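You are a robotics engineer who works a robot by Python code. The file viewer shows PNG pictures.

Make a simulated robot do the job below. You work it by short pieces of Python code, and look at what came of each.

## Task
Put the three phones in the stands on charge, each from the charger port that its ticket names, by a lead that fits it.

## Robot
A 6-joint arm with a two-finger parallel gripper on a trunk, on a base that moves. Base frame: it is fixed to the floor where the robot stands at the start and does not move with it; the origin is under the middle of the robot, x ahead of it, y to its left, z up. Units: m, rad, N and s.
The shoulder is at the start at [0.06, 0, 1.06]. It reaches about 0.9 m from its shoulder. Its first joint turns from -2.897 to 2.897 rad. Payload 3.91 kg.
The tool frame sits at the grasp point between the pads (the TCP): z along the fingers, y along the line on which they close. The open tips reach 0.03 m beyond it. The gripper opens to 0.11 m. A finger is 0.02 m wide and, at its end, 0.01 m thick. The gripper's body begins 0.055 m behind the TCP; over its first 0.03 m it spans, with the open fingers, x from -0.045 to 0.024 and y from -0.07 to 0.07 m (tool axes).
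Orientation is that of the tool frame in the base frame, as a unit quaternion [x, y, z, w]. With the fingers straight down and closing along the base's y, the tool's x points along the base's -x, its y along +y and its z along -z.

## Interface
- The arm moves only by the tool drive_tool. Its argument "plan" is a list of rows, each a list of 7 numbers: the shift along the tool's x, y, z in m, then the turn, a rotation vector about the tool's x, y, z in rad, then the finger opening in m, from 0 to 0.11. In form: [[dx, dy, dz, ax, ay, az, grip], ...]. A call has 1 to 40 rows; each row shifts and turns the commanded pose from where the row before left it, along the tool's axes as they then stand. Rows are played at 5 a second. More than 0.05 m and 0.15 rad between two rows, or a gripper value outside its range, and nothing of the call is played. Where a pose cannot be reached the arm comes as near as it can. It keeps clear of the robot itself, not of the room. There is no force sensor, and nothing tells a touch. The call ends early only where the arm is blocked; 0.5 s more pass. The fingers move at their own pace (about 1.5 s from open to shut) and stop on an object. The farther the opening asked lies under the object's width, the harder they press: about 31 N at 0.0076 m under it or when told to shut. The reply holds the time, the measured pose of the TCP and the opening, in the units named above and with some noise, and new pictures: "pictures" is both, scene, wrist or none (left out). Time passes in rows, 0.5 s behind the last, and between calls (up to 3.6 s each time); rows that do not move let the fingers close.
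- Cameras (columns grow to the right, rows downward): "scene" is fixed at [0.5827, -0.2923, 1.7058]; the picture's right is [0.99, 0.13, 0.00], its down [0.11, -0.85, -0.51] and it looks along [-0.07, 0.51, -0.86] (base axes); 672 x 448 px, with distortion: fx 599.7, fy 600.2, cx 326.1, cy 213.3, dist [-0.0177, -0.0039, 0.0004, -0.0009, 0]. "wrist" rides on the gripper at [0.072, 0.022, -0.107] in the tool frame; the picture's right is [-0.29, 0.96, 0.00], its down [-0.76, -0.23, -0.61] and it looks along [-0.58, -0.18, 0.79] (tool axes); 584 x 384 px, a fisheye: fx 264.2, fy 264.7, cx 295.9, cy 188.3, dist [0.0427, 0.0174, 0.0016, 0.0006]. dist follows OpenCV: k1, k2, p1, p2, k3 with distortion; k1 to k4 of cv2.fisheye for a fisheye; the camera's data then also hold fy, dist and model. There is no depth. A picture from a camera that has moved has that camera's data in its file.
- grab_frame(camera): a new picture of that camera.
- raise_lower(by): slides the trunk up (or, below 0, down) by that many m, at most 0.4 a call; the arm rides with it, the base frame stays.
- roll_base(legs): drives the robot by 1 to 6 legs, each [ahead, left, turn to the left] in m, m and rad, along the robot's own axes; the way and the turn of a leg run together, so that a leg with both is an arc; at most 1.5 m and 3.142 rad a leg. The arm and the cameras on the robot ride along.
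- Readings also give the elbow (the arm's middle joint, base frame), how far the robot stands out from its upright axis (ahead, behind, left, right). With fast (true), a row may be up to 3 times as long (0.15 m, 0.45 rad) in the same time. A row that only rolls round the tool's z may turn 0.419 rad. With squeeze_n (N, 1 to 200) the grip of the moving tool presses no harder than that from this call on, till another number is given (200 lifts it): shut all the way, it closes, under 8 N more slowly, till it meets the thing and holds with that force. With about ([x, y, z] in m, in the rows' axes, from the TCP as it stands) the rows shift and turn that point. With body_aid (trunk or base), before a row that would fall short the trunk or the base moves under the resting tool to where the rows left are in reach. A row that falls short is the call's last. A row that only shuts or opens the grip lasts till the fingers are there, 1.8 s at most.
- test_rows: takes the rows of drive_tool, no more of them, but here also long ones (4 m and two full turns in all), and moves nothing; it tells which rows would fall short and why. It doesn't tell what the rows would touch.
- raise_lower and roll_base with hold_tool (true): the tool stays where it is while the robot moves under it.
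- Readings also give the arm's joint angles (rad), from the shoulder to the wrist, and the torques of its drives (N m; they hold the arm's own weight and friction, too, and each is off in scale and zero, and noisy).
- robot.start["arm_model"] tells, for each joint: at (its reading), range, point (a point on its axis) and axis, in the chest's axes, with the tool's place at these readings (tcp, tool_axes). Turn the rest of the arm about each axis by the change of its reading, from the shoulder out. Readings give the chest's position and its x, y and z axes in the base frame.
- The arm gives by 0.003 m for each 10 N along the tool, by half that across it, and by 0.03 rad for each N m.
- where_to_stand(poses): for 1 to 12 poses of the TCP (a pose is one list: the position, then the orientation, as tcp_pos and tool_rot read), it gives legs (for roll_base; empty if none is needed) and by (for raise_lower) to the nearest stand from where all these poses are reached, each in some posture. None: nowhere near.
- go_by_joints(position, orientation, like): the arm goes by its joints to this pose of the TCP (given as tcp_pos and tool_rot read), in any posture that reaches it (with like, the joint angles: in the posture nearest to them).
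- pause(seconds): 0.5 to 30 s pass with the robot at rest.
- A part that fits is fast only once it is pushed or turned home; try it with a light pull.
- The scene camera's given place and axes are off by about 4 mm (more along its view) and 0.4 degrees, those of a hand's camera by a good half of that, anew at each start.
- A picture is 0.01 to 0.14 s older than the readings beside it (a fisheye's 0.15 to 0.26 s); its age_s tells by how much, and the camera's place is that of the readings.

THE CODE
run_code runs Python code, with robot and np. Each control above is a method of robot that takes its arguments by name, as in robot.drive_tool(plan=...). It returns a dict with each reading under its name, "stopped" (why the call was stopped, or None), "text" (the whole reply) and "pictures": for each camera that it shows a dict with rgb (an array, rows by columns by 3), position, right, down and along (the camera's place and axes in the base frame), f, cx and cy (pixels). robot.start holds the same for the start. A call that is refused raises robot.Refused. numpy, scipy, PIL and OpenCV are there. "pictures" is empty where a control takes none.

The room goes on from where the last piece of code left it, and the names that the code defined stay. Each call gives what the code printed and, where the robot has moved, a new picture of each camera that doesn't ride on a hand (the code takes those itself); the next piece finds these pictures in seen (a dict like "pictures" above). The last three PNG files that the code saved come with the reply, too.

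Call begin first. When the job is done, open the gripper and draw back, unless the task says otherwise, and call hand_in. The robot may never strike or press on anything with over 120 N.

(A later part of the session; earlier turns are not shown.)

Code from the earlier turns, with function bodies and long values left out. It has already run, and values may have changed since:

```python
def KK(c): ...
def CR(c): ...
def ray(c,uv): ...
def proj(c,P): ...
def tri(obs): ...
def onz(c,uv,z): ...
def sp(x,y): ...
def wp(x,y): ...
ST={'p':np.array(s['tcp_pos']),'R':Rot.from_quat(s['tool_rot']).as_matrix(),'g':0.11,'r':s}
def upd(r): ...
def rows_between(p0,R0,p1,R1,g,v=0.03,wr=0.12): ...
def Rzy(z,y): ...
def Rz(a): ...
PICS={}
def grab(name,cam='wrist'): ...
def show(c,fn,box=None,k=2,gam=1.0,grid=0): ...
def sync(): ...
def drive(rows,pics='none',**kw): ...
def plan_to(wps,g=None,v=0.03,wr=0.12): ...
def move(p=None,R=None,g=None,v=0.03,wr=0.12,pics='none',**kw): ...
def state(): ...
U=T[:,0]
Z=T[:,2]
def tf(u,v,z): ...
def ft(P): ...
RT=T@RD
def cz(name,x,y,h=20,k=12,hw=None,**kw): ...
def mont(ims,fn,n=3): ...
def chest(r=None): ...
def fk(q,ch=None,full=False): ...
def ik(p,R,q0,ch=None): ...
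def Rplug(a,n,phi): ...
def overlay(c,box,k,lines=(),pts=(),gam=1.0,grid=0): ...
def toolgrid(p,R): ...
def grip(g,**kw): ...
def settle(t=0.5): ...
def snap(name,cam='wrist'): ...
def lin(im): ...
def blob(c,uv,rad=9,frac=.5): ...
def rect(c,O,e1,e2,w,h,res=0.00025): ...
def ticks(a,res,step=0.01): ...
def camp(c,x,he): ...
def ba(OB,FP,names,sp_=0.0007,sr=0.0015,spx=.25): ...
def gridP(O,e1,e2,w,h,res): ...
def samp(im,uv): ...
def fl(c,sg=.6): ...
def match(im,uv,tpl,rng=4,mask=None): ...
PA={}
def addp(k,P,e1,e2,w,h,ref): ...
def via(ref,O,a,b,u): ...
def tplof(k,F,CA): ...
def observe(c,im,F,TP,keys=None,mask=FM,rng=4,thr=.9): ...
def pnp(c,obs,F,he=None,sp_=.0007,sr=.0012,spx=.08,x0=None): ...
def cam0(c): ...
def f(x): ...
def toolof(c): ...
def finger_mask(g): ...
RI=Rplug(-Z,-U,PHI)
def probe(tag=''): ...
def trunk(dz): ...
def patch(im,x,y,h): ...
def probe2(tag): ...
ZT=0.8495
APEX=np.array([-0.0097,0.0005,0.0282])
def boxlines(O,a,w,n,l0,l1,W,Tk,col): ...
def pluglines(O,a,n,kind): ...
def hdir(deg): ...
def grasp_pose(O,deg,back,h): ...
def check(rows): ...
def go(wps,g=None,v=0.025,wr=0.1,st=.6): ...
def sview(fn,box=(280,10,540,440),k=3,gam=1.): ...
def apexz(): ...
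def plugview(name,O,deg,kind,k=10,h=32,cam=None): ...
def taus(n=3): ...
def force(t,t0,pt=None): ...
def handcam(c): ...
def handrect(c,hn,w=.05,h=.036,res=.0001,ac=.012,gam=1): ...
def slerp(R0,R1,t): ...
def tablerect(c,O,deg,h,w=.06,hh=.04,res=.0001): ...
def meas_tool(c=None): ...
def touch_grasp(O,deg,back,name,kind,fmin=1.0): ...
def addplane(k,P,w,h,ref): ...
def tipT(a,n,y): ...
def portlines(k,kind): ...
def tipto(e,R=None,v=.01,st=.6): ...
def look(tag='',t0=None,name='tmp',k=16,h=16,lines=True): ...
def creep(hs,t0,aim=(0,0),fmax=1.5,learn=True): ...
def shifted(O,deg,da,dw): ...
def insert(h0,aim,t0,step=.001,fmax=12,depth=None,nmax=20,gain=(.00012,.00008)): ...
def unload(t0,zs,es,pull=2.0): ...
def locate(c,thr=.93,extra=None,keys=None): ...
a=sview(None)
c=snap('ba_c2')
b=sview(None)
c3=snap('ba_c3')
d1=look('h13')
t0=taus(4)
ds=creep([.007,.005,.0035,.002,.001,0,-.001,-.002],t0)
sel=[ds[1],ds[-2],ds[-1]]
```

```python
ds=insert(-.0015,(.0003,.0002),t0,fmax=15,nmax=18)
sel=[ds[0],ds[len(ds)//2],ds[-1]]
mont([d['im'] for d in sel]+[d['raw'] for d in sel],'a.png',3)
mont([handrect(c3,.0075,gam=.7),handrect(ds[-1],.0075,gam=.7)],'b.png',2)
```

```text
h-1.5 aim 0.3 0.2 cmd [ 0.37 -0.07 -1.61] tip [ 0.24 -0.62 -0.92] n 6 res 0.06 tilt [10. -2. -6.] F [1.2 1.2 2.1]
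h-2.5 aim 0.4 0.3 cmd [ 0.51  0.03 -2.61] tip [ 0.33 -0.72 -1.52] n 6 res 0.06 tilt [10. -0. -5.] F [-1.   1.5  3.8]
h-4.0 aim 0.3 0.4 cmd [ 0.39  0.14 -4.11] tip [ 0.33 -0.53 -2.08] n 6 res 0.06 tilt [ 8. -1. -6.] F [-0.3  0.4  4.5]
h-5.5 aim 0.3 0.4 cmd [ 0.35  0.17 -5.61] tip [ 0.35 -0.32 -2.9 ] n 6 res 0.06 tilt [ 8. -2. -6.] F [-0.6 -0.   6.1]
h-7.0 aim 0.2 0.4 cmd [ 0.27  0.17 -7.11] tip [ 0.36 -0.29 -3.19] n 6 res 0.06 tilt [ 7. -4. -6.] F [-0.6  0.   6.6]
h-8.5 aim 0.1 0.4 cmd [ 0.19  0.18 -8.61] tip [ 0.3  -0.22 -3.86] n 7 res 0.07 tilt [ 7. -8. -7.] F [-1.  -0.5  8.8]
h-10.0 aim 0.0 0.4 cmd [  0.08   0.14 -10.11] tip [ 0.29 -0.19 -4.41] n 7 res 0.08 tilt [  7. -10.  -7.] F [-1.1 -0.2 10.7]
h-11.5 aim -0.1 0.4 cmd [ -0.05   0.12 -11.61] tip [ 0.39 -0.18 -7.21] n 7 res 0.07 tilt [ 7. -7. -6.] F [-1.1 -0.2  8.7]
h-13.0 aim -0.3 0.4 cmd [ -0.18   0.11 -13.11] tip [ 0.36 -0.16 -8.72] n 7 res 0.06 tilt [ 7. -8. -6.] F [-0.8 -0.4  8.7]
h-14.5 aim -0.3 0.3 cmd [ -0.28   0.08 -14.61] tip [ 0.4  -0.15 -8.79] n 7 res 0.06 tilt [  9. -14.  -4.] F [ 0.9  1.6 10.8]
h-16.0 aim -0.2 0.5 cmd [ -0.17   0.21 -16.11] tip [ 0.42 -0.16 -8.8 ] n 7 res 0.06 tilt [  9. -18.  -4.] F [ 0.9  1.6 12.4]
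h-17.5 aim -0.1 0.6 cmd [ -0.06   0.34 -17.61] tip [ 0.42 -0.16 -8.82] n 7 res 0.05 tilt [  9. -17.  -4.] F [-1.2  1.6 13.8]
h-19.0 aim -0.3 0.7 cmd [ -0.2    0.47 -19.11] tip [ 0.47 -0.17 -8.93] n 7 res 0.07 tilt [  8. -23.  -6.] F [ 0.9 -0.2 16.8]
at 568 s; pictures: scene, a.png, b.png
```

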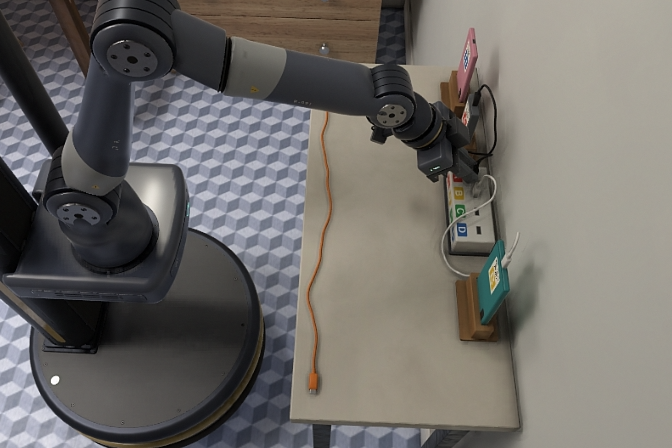

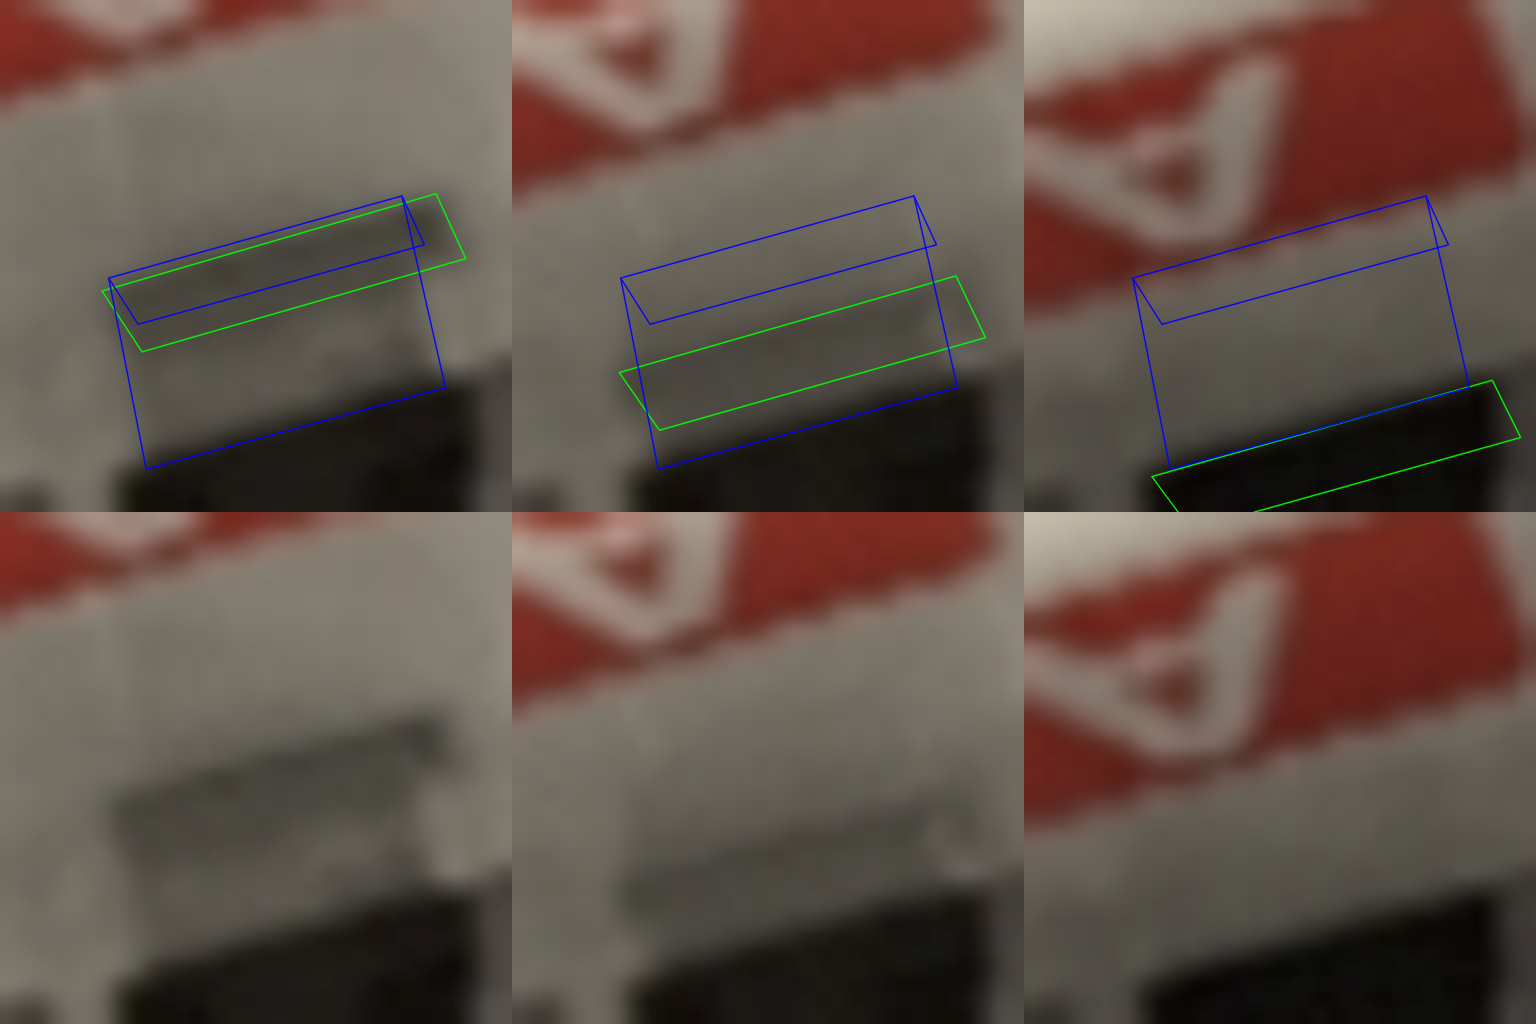

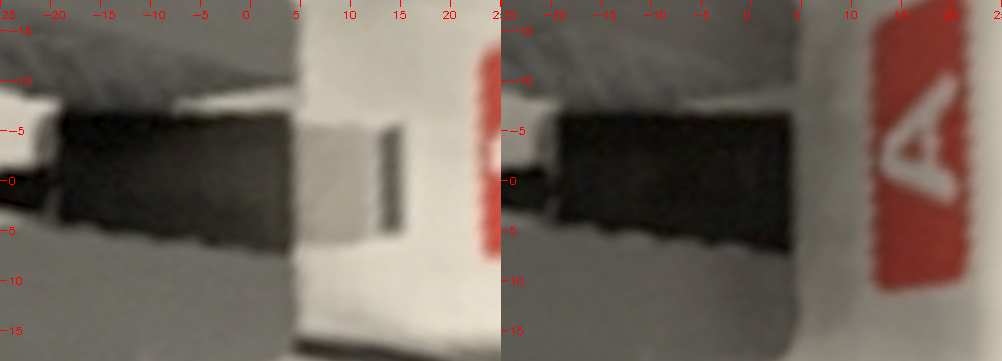

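```python
d=unload(t0,-.0088,(.0003,0))
grip(.0205);settle();d=look('open',t0)
go([(ST['cp']-.03*ST['cR'][:,2],None)],v=.006);c=snap('A_in');show(c,'a.png',(100,0,450,220),4)
go([(ST['cp']-.05*ST['cR'][:,2],None),(ST['cp']-.05*ST['cR'][:,2]-.08*U+.03*Z,None)],v=.015);sview('b.png');KEYS=None
```

```text
unload cmd [  0.13   0.09 -14.01] tip [ 0.39 -0.18 -8.95] n 7 res 0.06 tilt [  9. -12.  -4.] F [1.5 1.9 9.2]
unload cmd [ 0.37 -0.27 -8.91] tip [ 0.32 -0.17 -8.86] n 7 res 0.06 tilt [11.  4. -4.] F [-0.2  3.5  0.7]
pull cmd [ 0.37 -0.27 -8.11] tip [ 0.32 -0.18 -8.85] n 7 res 0.06 tilt [ 9.  4. -5.] F [-1.3  2.1 -0.2]
pull cmd [ 0.37 -0.27 -7.31] tip [ 0.53 -0.28 -8.82] n 6 res 0.06 tilt [10.  7. -5.] F [-1.3  2.1 -2.3]
rest cmd [ 0.37 -0.27 -9.71] tip [ 0.5  -0.27 -8.84] n 7 res 0.09 tilt [12.  1. -3.] F [-0.4  3.6  1. ]
open cmd [ 0.37 -0.27 -9.71] tip [ 0.44 -2.24 -9.63] n 7 res 0.09 tilt [ 3.  0. -3.] F [ 0.4 -0.  -0. ]
at 586 s; pictures: scene, a.png, b.png
```

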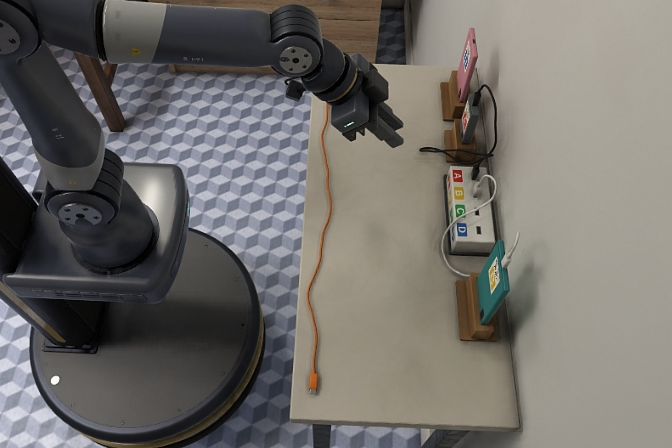

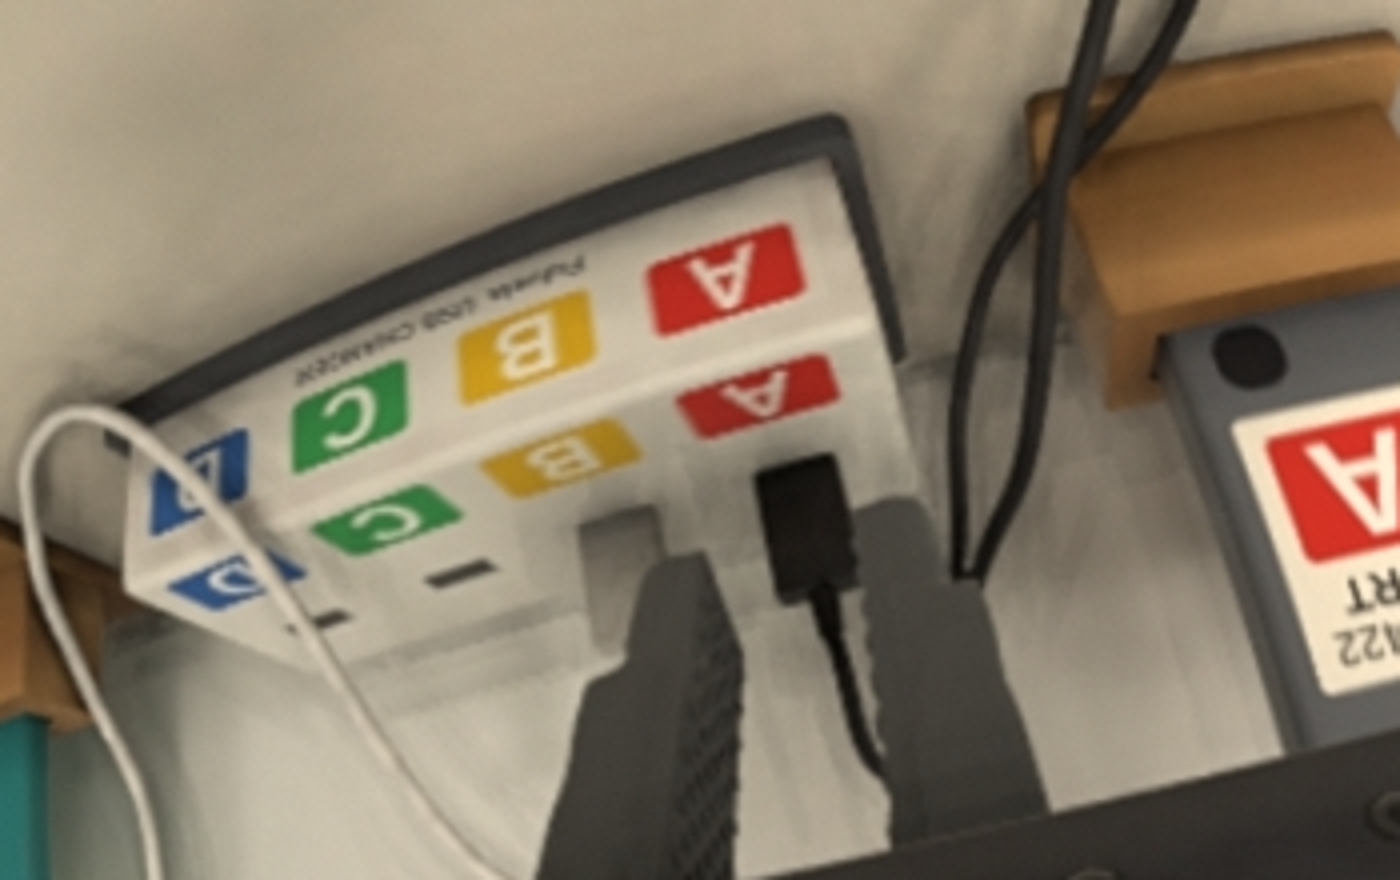

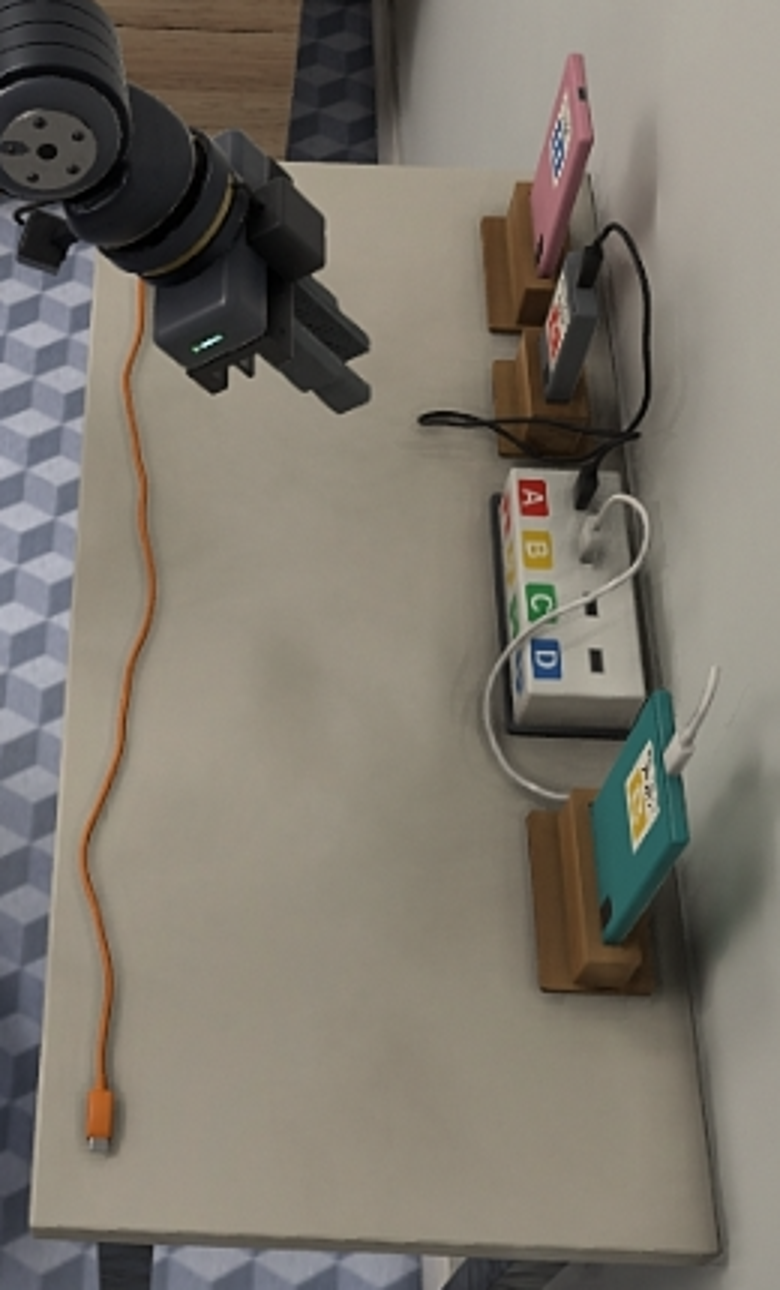

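```python
f1=tf(.528,-.1215,ZT);deg=-90
p,R=grasp_pose(f1,deg,.014,.035)
go([(tf(.56,.12,1.05),RT),(tf(.54,-.03,1.0),R)],g=.028,wr=.13);go([(p,R)]);state()
c=snap('oc1');d=cam0(c);show(c,'a.png')
mont([tablerect(d,f1,deg,.006)],'b.png',1)
```

```text
t 593.0 p [ 0.5348 -0.04    0.9057] err mm [-0.1  1.1 -4.4] mrad [ 6.  6. -7.] gap 0.028 q [0.3, 0.436, 0.0, 1.62, -0.997, 1.051, -1.356] tau [0.05, -12.52, -0.12, -5.92, -0.77, 0.21, 0.03]
at 593 s; pictures: scene, a.png, b.png
```

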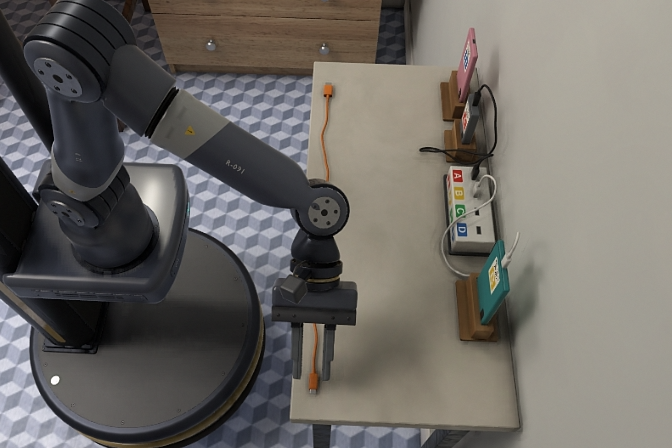

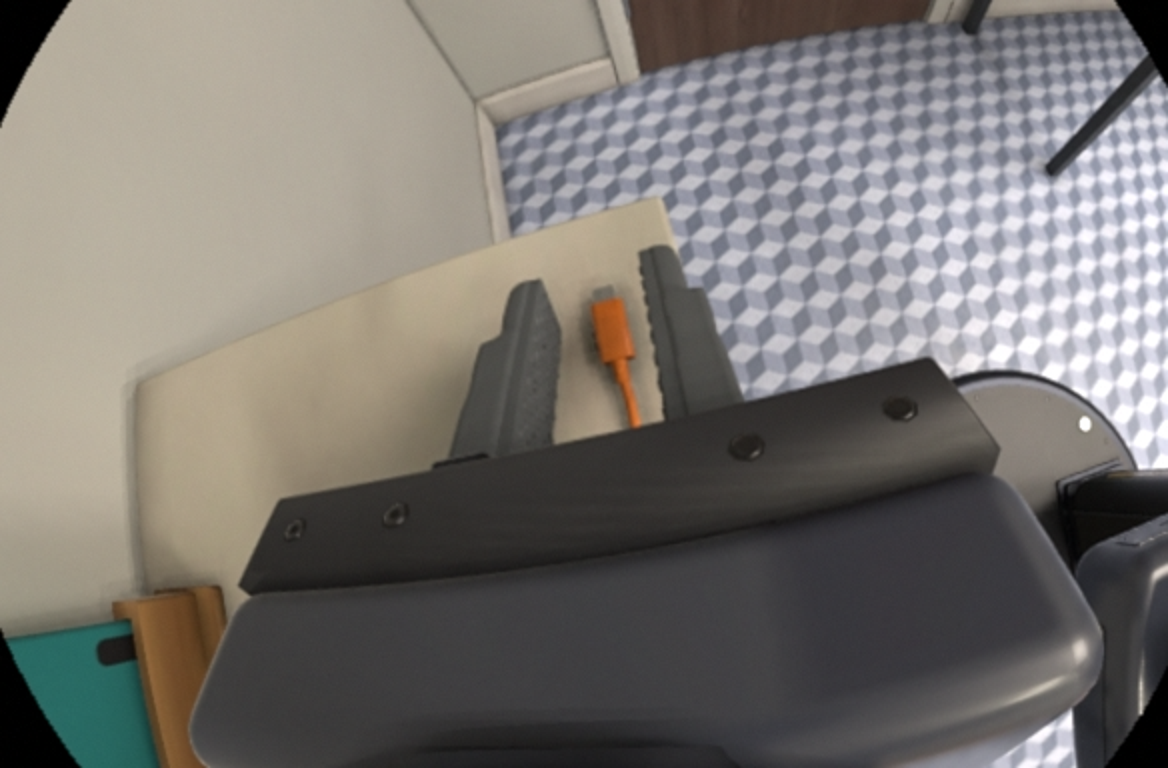

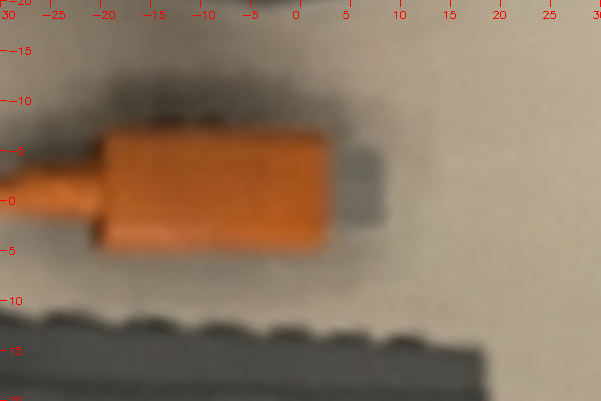

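```python
Oc=shifted(f1,deg,.0028,-.0011);deg=-89.5
t0=touch_grasp(Oc,deg,.0145,'oc','C')
grip(0.0);settle(.5);print(apexz(),force(taus(2),t0,APEX),ST['r']['finger_gap'])
c1=snap('oc_g')
go([(ST['cp']+.03*Z,None)],v=.006);state();c2=snap('oc_l')
mont([handrect(PICS['oc_t'],.005,gam=.7),handrect(c1,.005,gam=.7),handrect(c2,.005,gam=.7)],'a.png',3)
```

```text
err [-1.333  -0.9317 -1.44  ]
[854.4 851.5 852.1 852.5] [ 0.2 -0.2 -0.2]
[853.7 850.8 851.7 851.7] [ 0.8 -0.3  1.2]
[853.7 850.9 851.8 852. ] [ 0.491  -0.2303  1.6305] 0.011
t 605.7 p [ 0.5341 -0.0419  0.9069] err mm [-3.1  0.3 -2.4] mrad [ 7.  5. -7.] gap 0.011 q [0.302, 0.433, 0.0, 1.623, -1.0, 1.042, -1.361] tau [0.04, -12.1, -0.6, -5.85, -0.79, 0.2, 0.06]
at 606 s; pictures: scene, a.png
```

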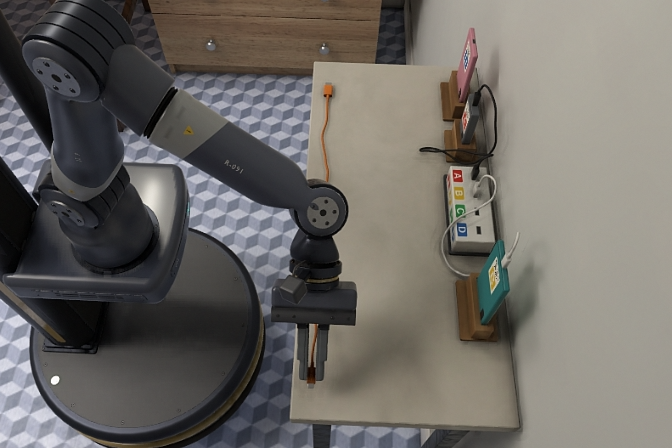

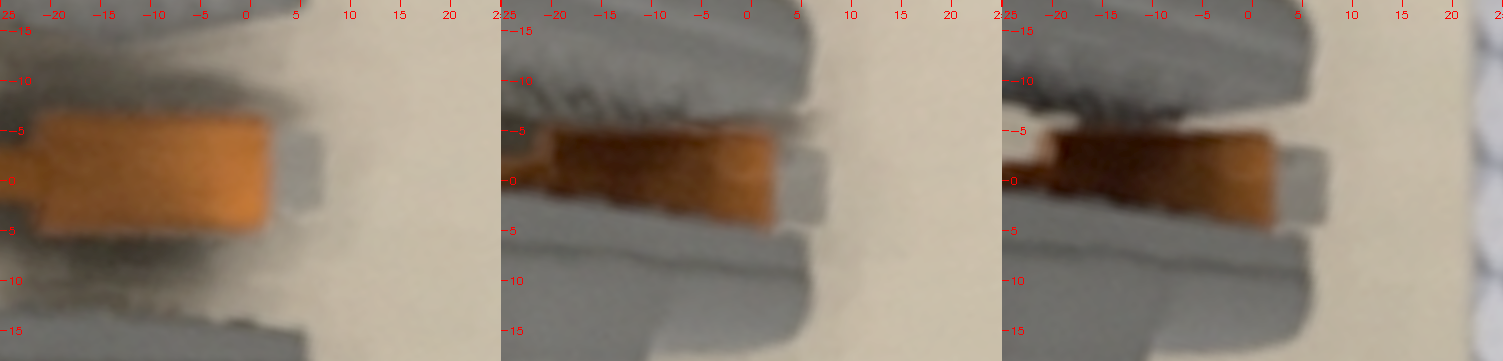

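```python
go([(tf(.58,-.115,.95),None),(tf(.61,-.13,1.04),None)],v=.015);state();a=sview(None)
for i in range(3): trunk(.08)
settle();state();b=sview(None);mont([a,b],'a.png',2)
print(ST['r']['trunk travel left (down, up)'])
```

```text
t 609.2 p [ 0.6173 -0.0739  1.0377] err mm [-2.4 -3.  -2.3] mrad [ 7.  5. -7.] gap 0.011 q [0.33, 0.539, 0.0, 1.051, -0.841, 1.307, -1.78] tau [-0.16, -15.67, -0.26, -7.2, -0.88, -0.17, -0.01]
t 614.6 p [ 0.6189 -0.0746  1.2764] err mm [-0.8 -3.7 -3.6] mrad [ 6.  4. -7.] gap 0.011 q [0.33, 0.541, 0.0, 1.049, -0.843, 1.307, -1.78] tau [0.32, -15.7, -0.51, -7.17, -0.91, -0.12, 0.0]
[-0.56, 0.03]
at 615 s; pictures: scene, a.png
```

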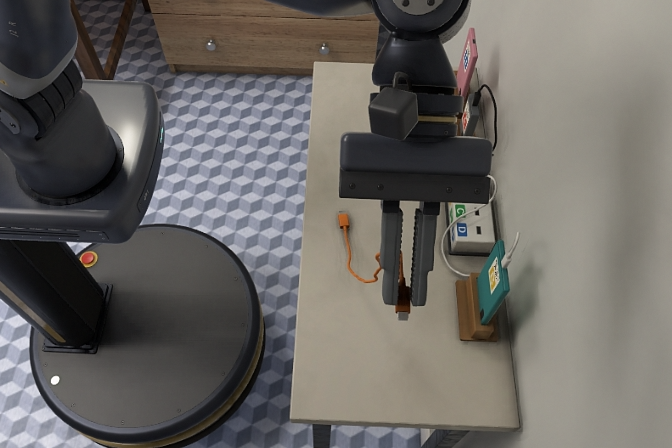

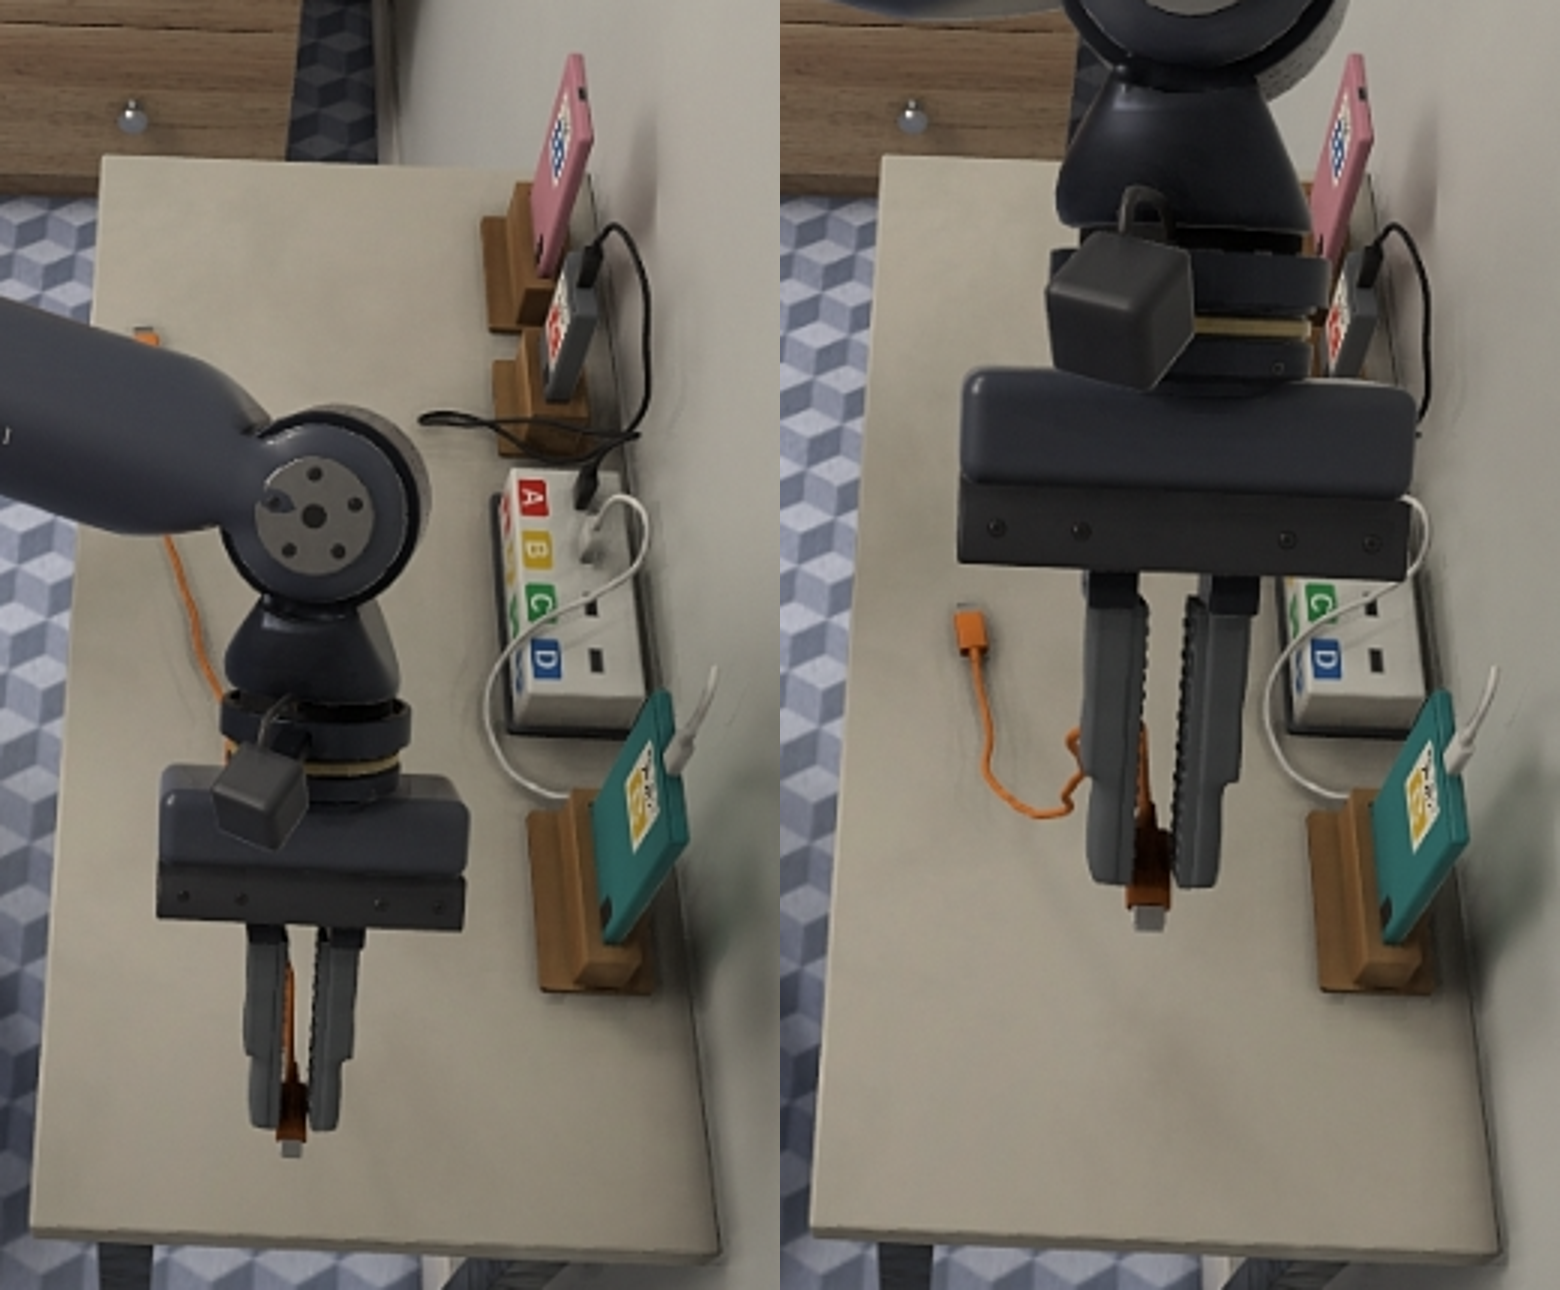

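```python
Rg=ST['cR'].copy()
go([(tf(.575,-.08,1.32),slerp(Rg,RI,.5))],v=.008,wr=.06);state();a=sview(None,(240,10,560,440),3)
go([(tf(.535,-.05,1.37),RI)],v=.008,wr=.06,st=2);state();b=sview(None,(240,10,560,440),3);mont([a,b],'a.png',2)
c=snap('tmp');show(c,'b.png')
```

```text
t 619.3 p [ 0.5783 -0.0275  1.3173] err mm [-1.7 -3.  -2.7] mrad [ 5.  4. -5.] gap 0.011 q [0.48, 0.407, 0.0, 0.939, -0.18, 1.499, -1.267] tau [0.24, -13.2, -0.56, -7.14, -0.23, -0.36, -0.02]
t 625.7 p [ 0.5365 -0.0009  1.3685] err mm [-0.8 -2.4 -1.5] mrad [  7.   2. -10.] gap 0.011 q [0.735, 0.136, 0.0, 1.222, 0.471, 1.262, -0.75] tau [0.2, -8.73, -0.27, -7.46, 0.53, -0.53, 0.05]
at 627 s; pictures: scene, a.png, b.png
```

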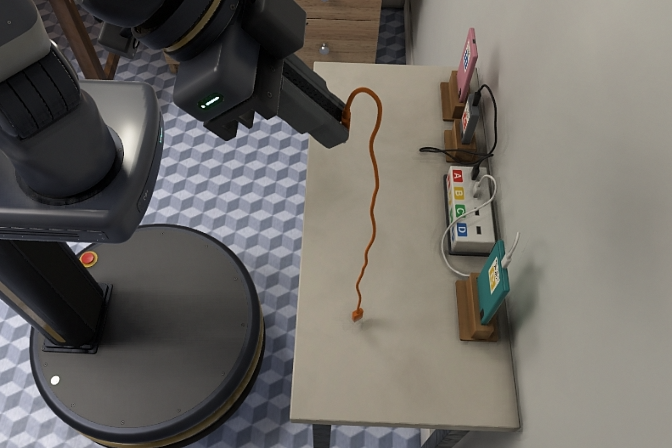

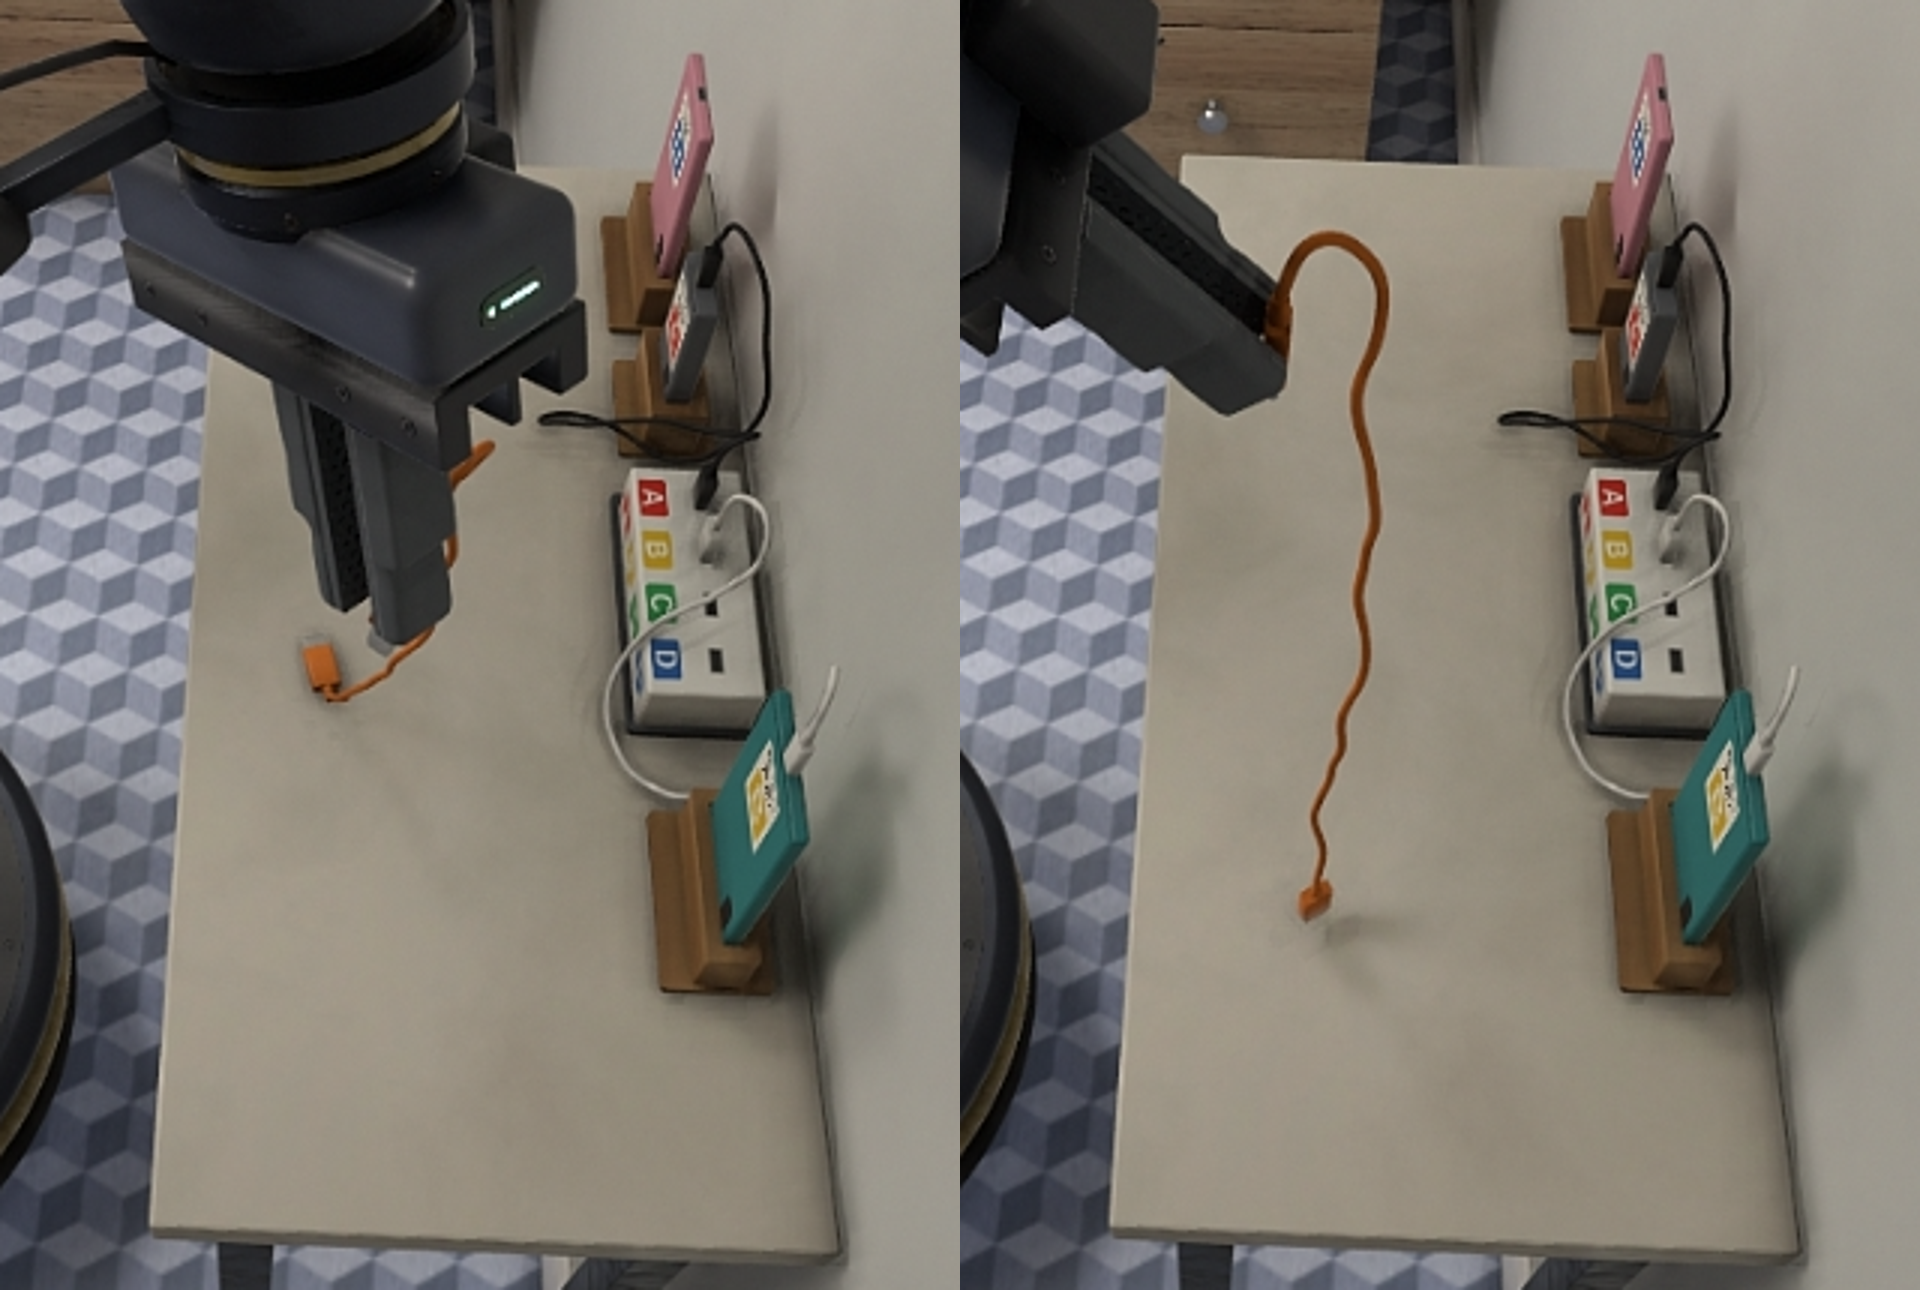

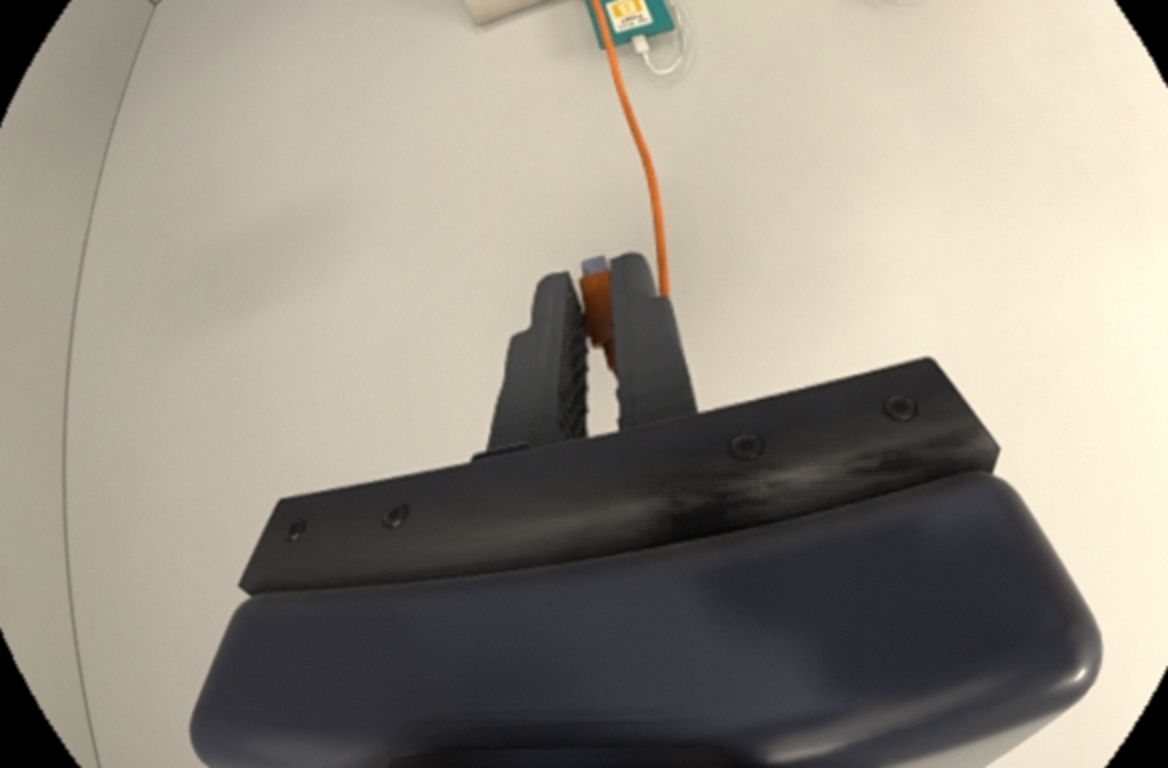

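```python
c3=snap('oc_c')
go([(tf(.545,-.035,1.335),None),(tf(.55,.03,1.30),None),(tf(.56,.10,1.26),None)],v=.01);a=sview(None)
go([(tf(.575,.20,1.20),None)],v=.012);b=sview(None);mont([a,b],'a.png',2);state()
mont([handrect(c2,.005),handrect(c3,.005)],'c.png',2)
```

```text
t 636.6 p [0.5558 0.2503 1.2015] err mm [ 2.6 -3.9  1.5] mrad [  9.   2. -10.] gap 0.011 q [-0.033, 0.065, 0.0, 1.803, -0.033, 0.576, 0.063] tau [0.31, -7.15, -0.29, -6.93, 0.04, -0.75, 0.02]
at 637 s; pictures: scene, a.png, c.png
```

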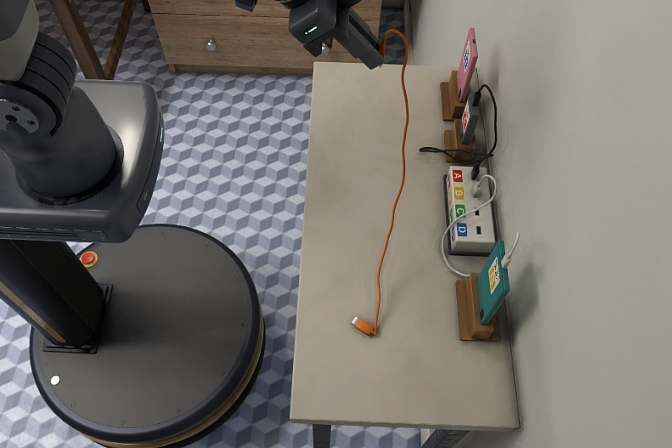

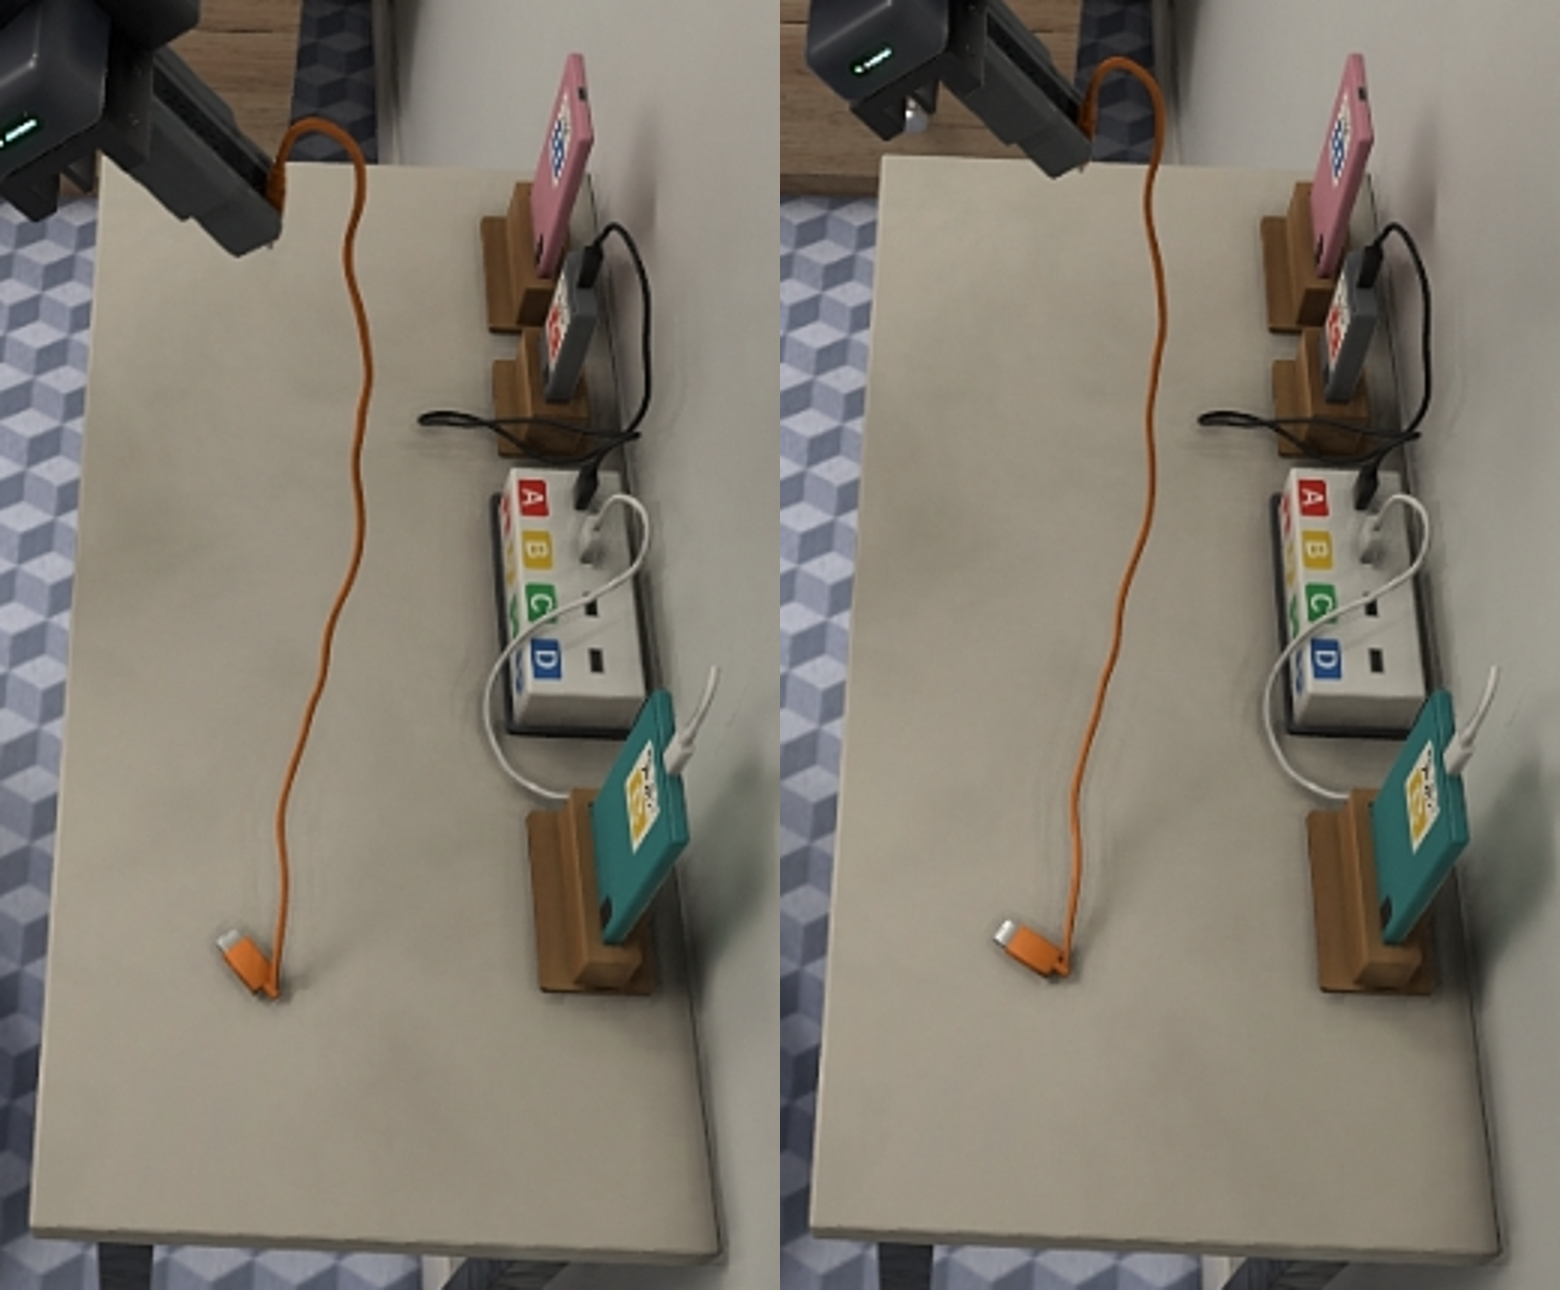

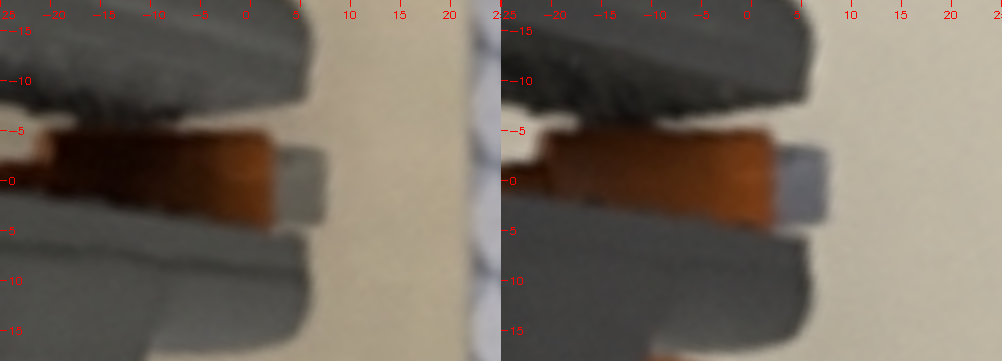

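```python
r=upd(robot.raise_lower(by=-0.12,hold_tool=True));sync();state()
go([(tf(.59,.32,1.16),RI)],v=.012);a=sview(None)
go([(tf(.62,.44,1.11),RI)],v=.012);b=sview(None);mont([a,b],'a.png',2);state()
```

```text
t 638.9 p [0.5549 0.2501 1.2024] err mm [0. 0. 0.] mrad [0. 0. 0.] gap 0.011 q [-0.031, -0.003, 0.0, 1.506, -0.021, 0.941, 0.047] tau [0.09, -6.02, -0.36, -7.23, 0.03, -0.84, 0.03]
t 646.2 p [0.5739 0.4962 1.1076] err mm [-1.1 -1.2 -2.4] mrad [3. 2. 5.] gap 0.011 q [-0.627, 0.37, 0.0, 1.377, -0.508, 0.86, 0.848] tau [0.34, -12.95, -0.48, -7.13, -0.42, -0.51, 0.06]
at 646 s; pictures: scene, a.png
```

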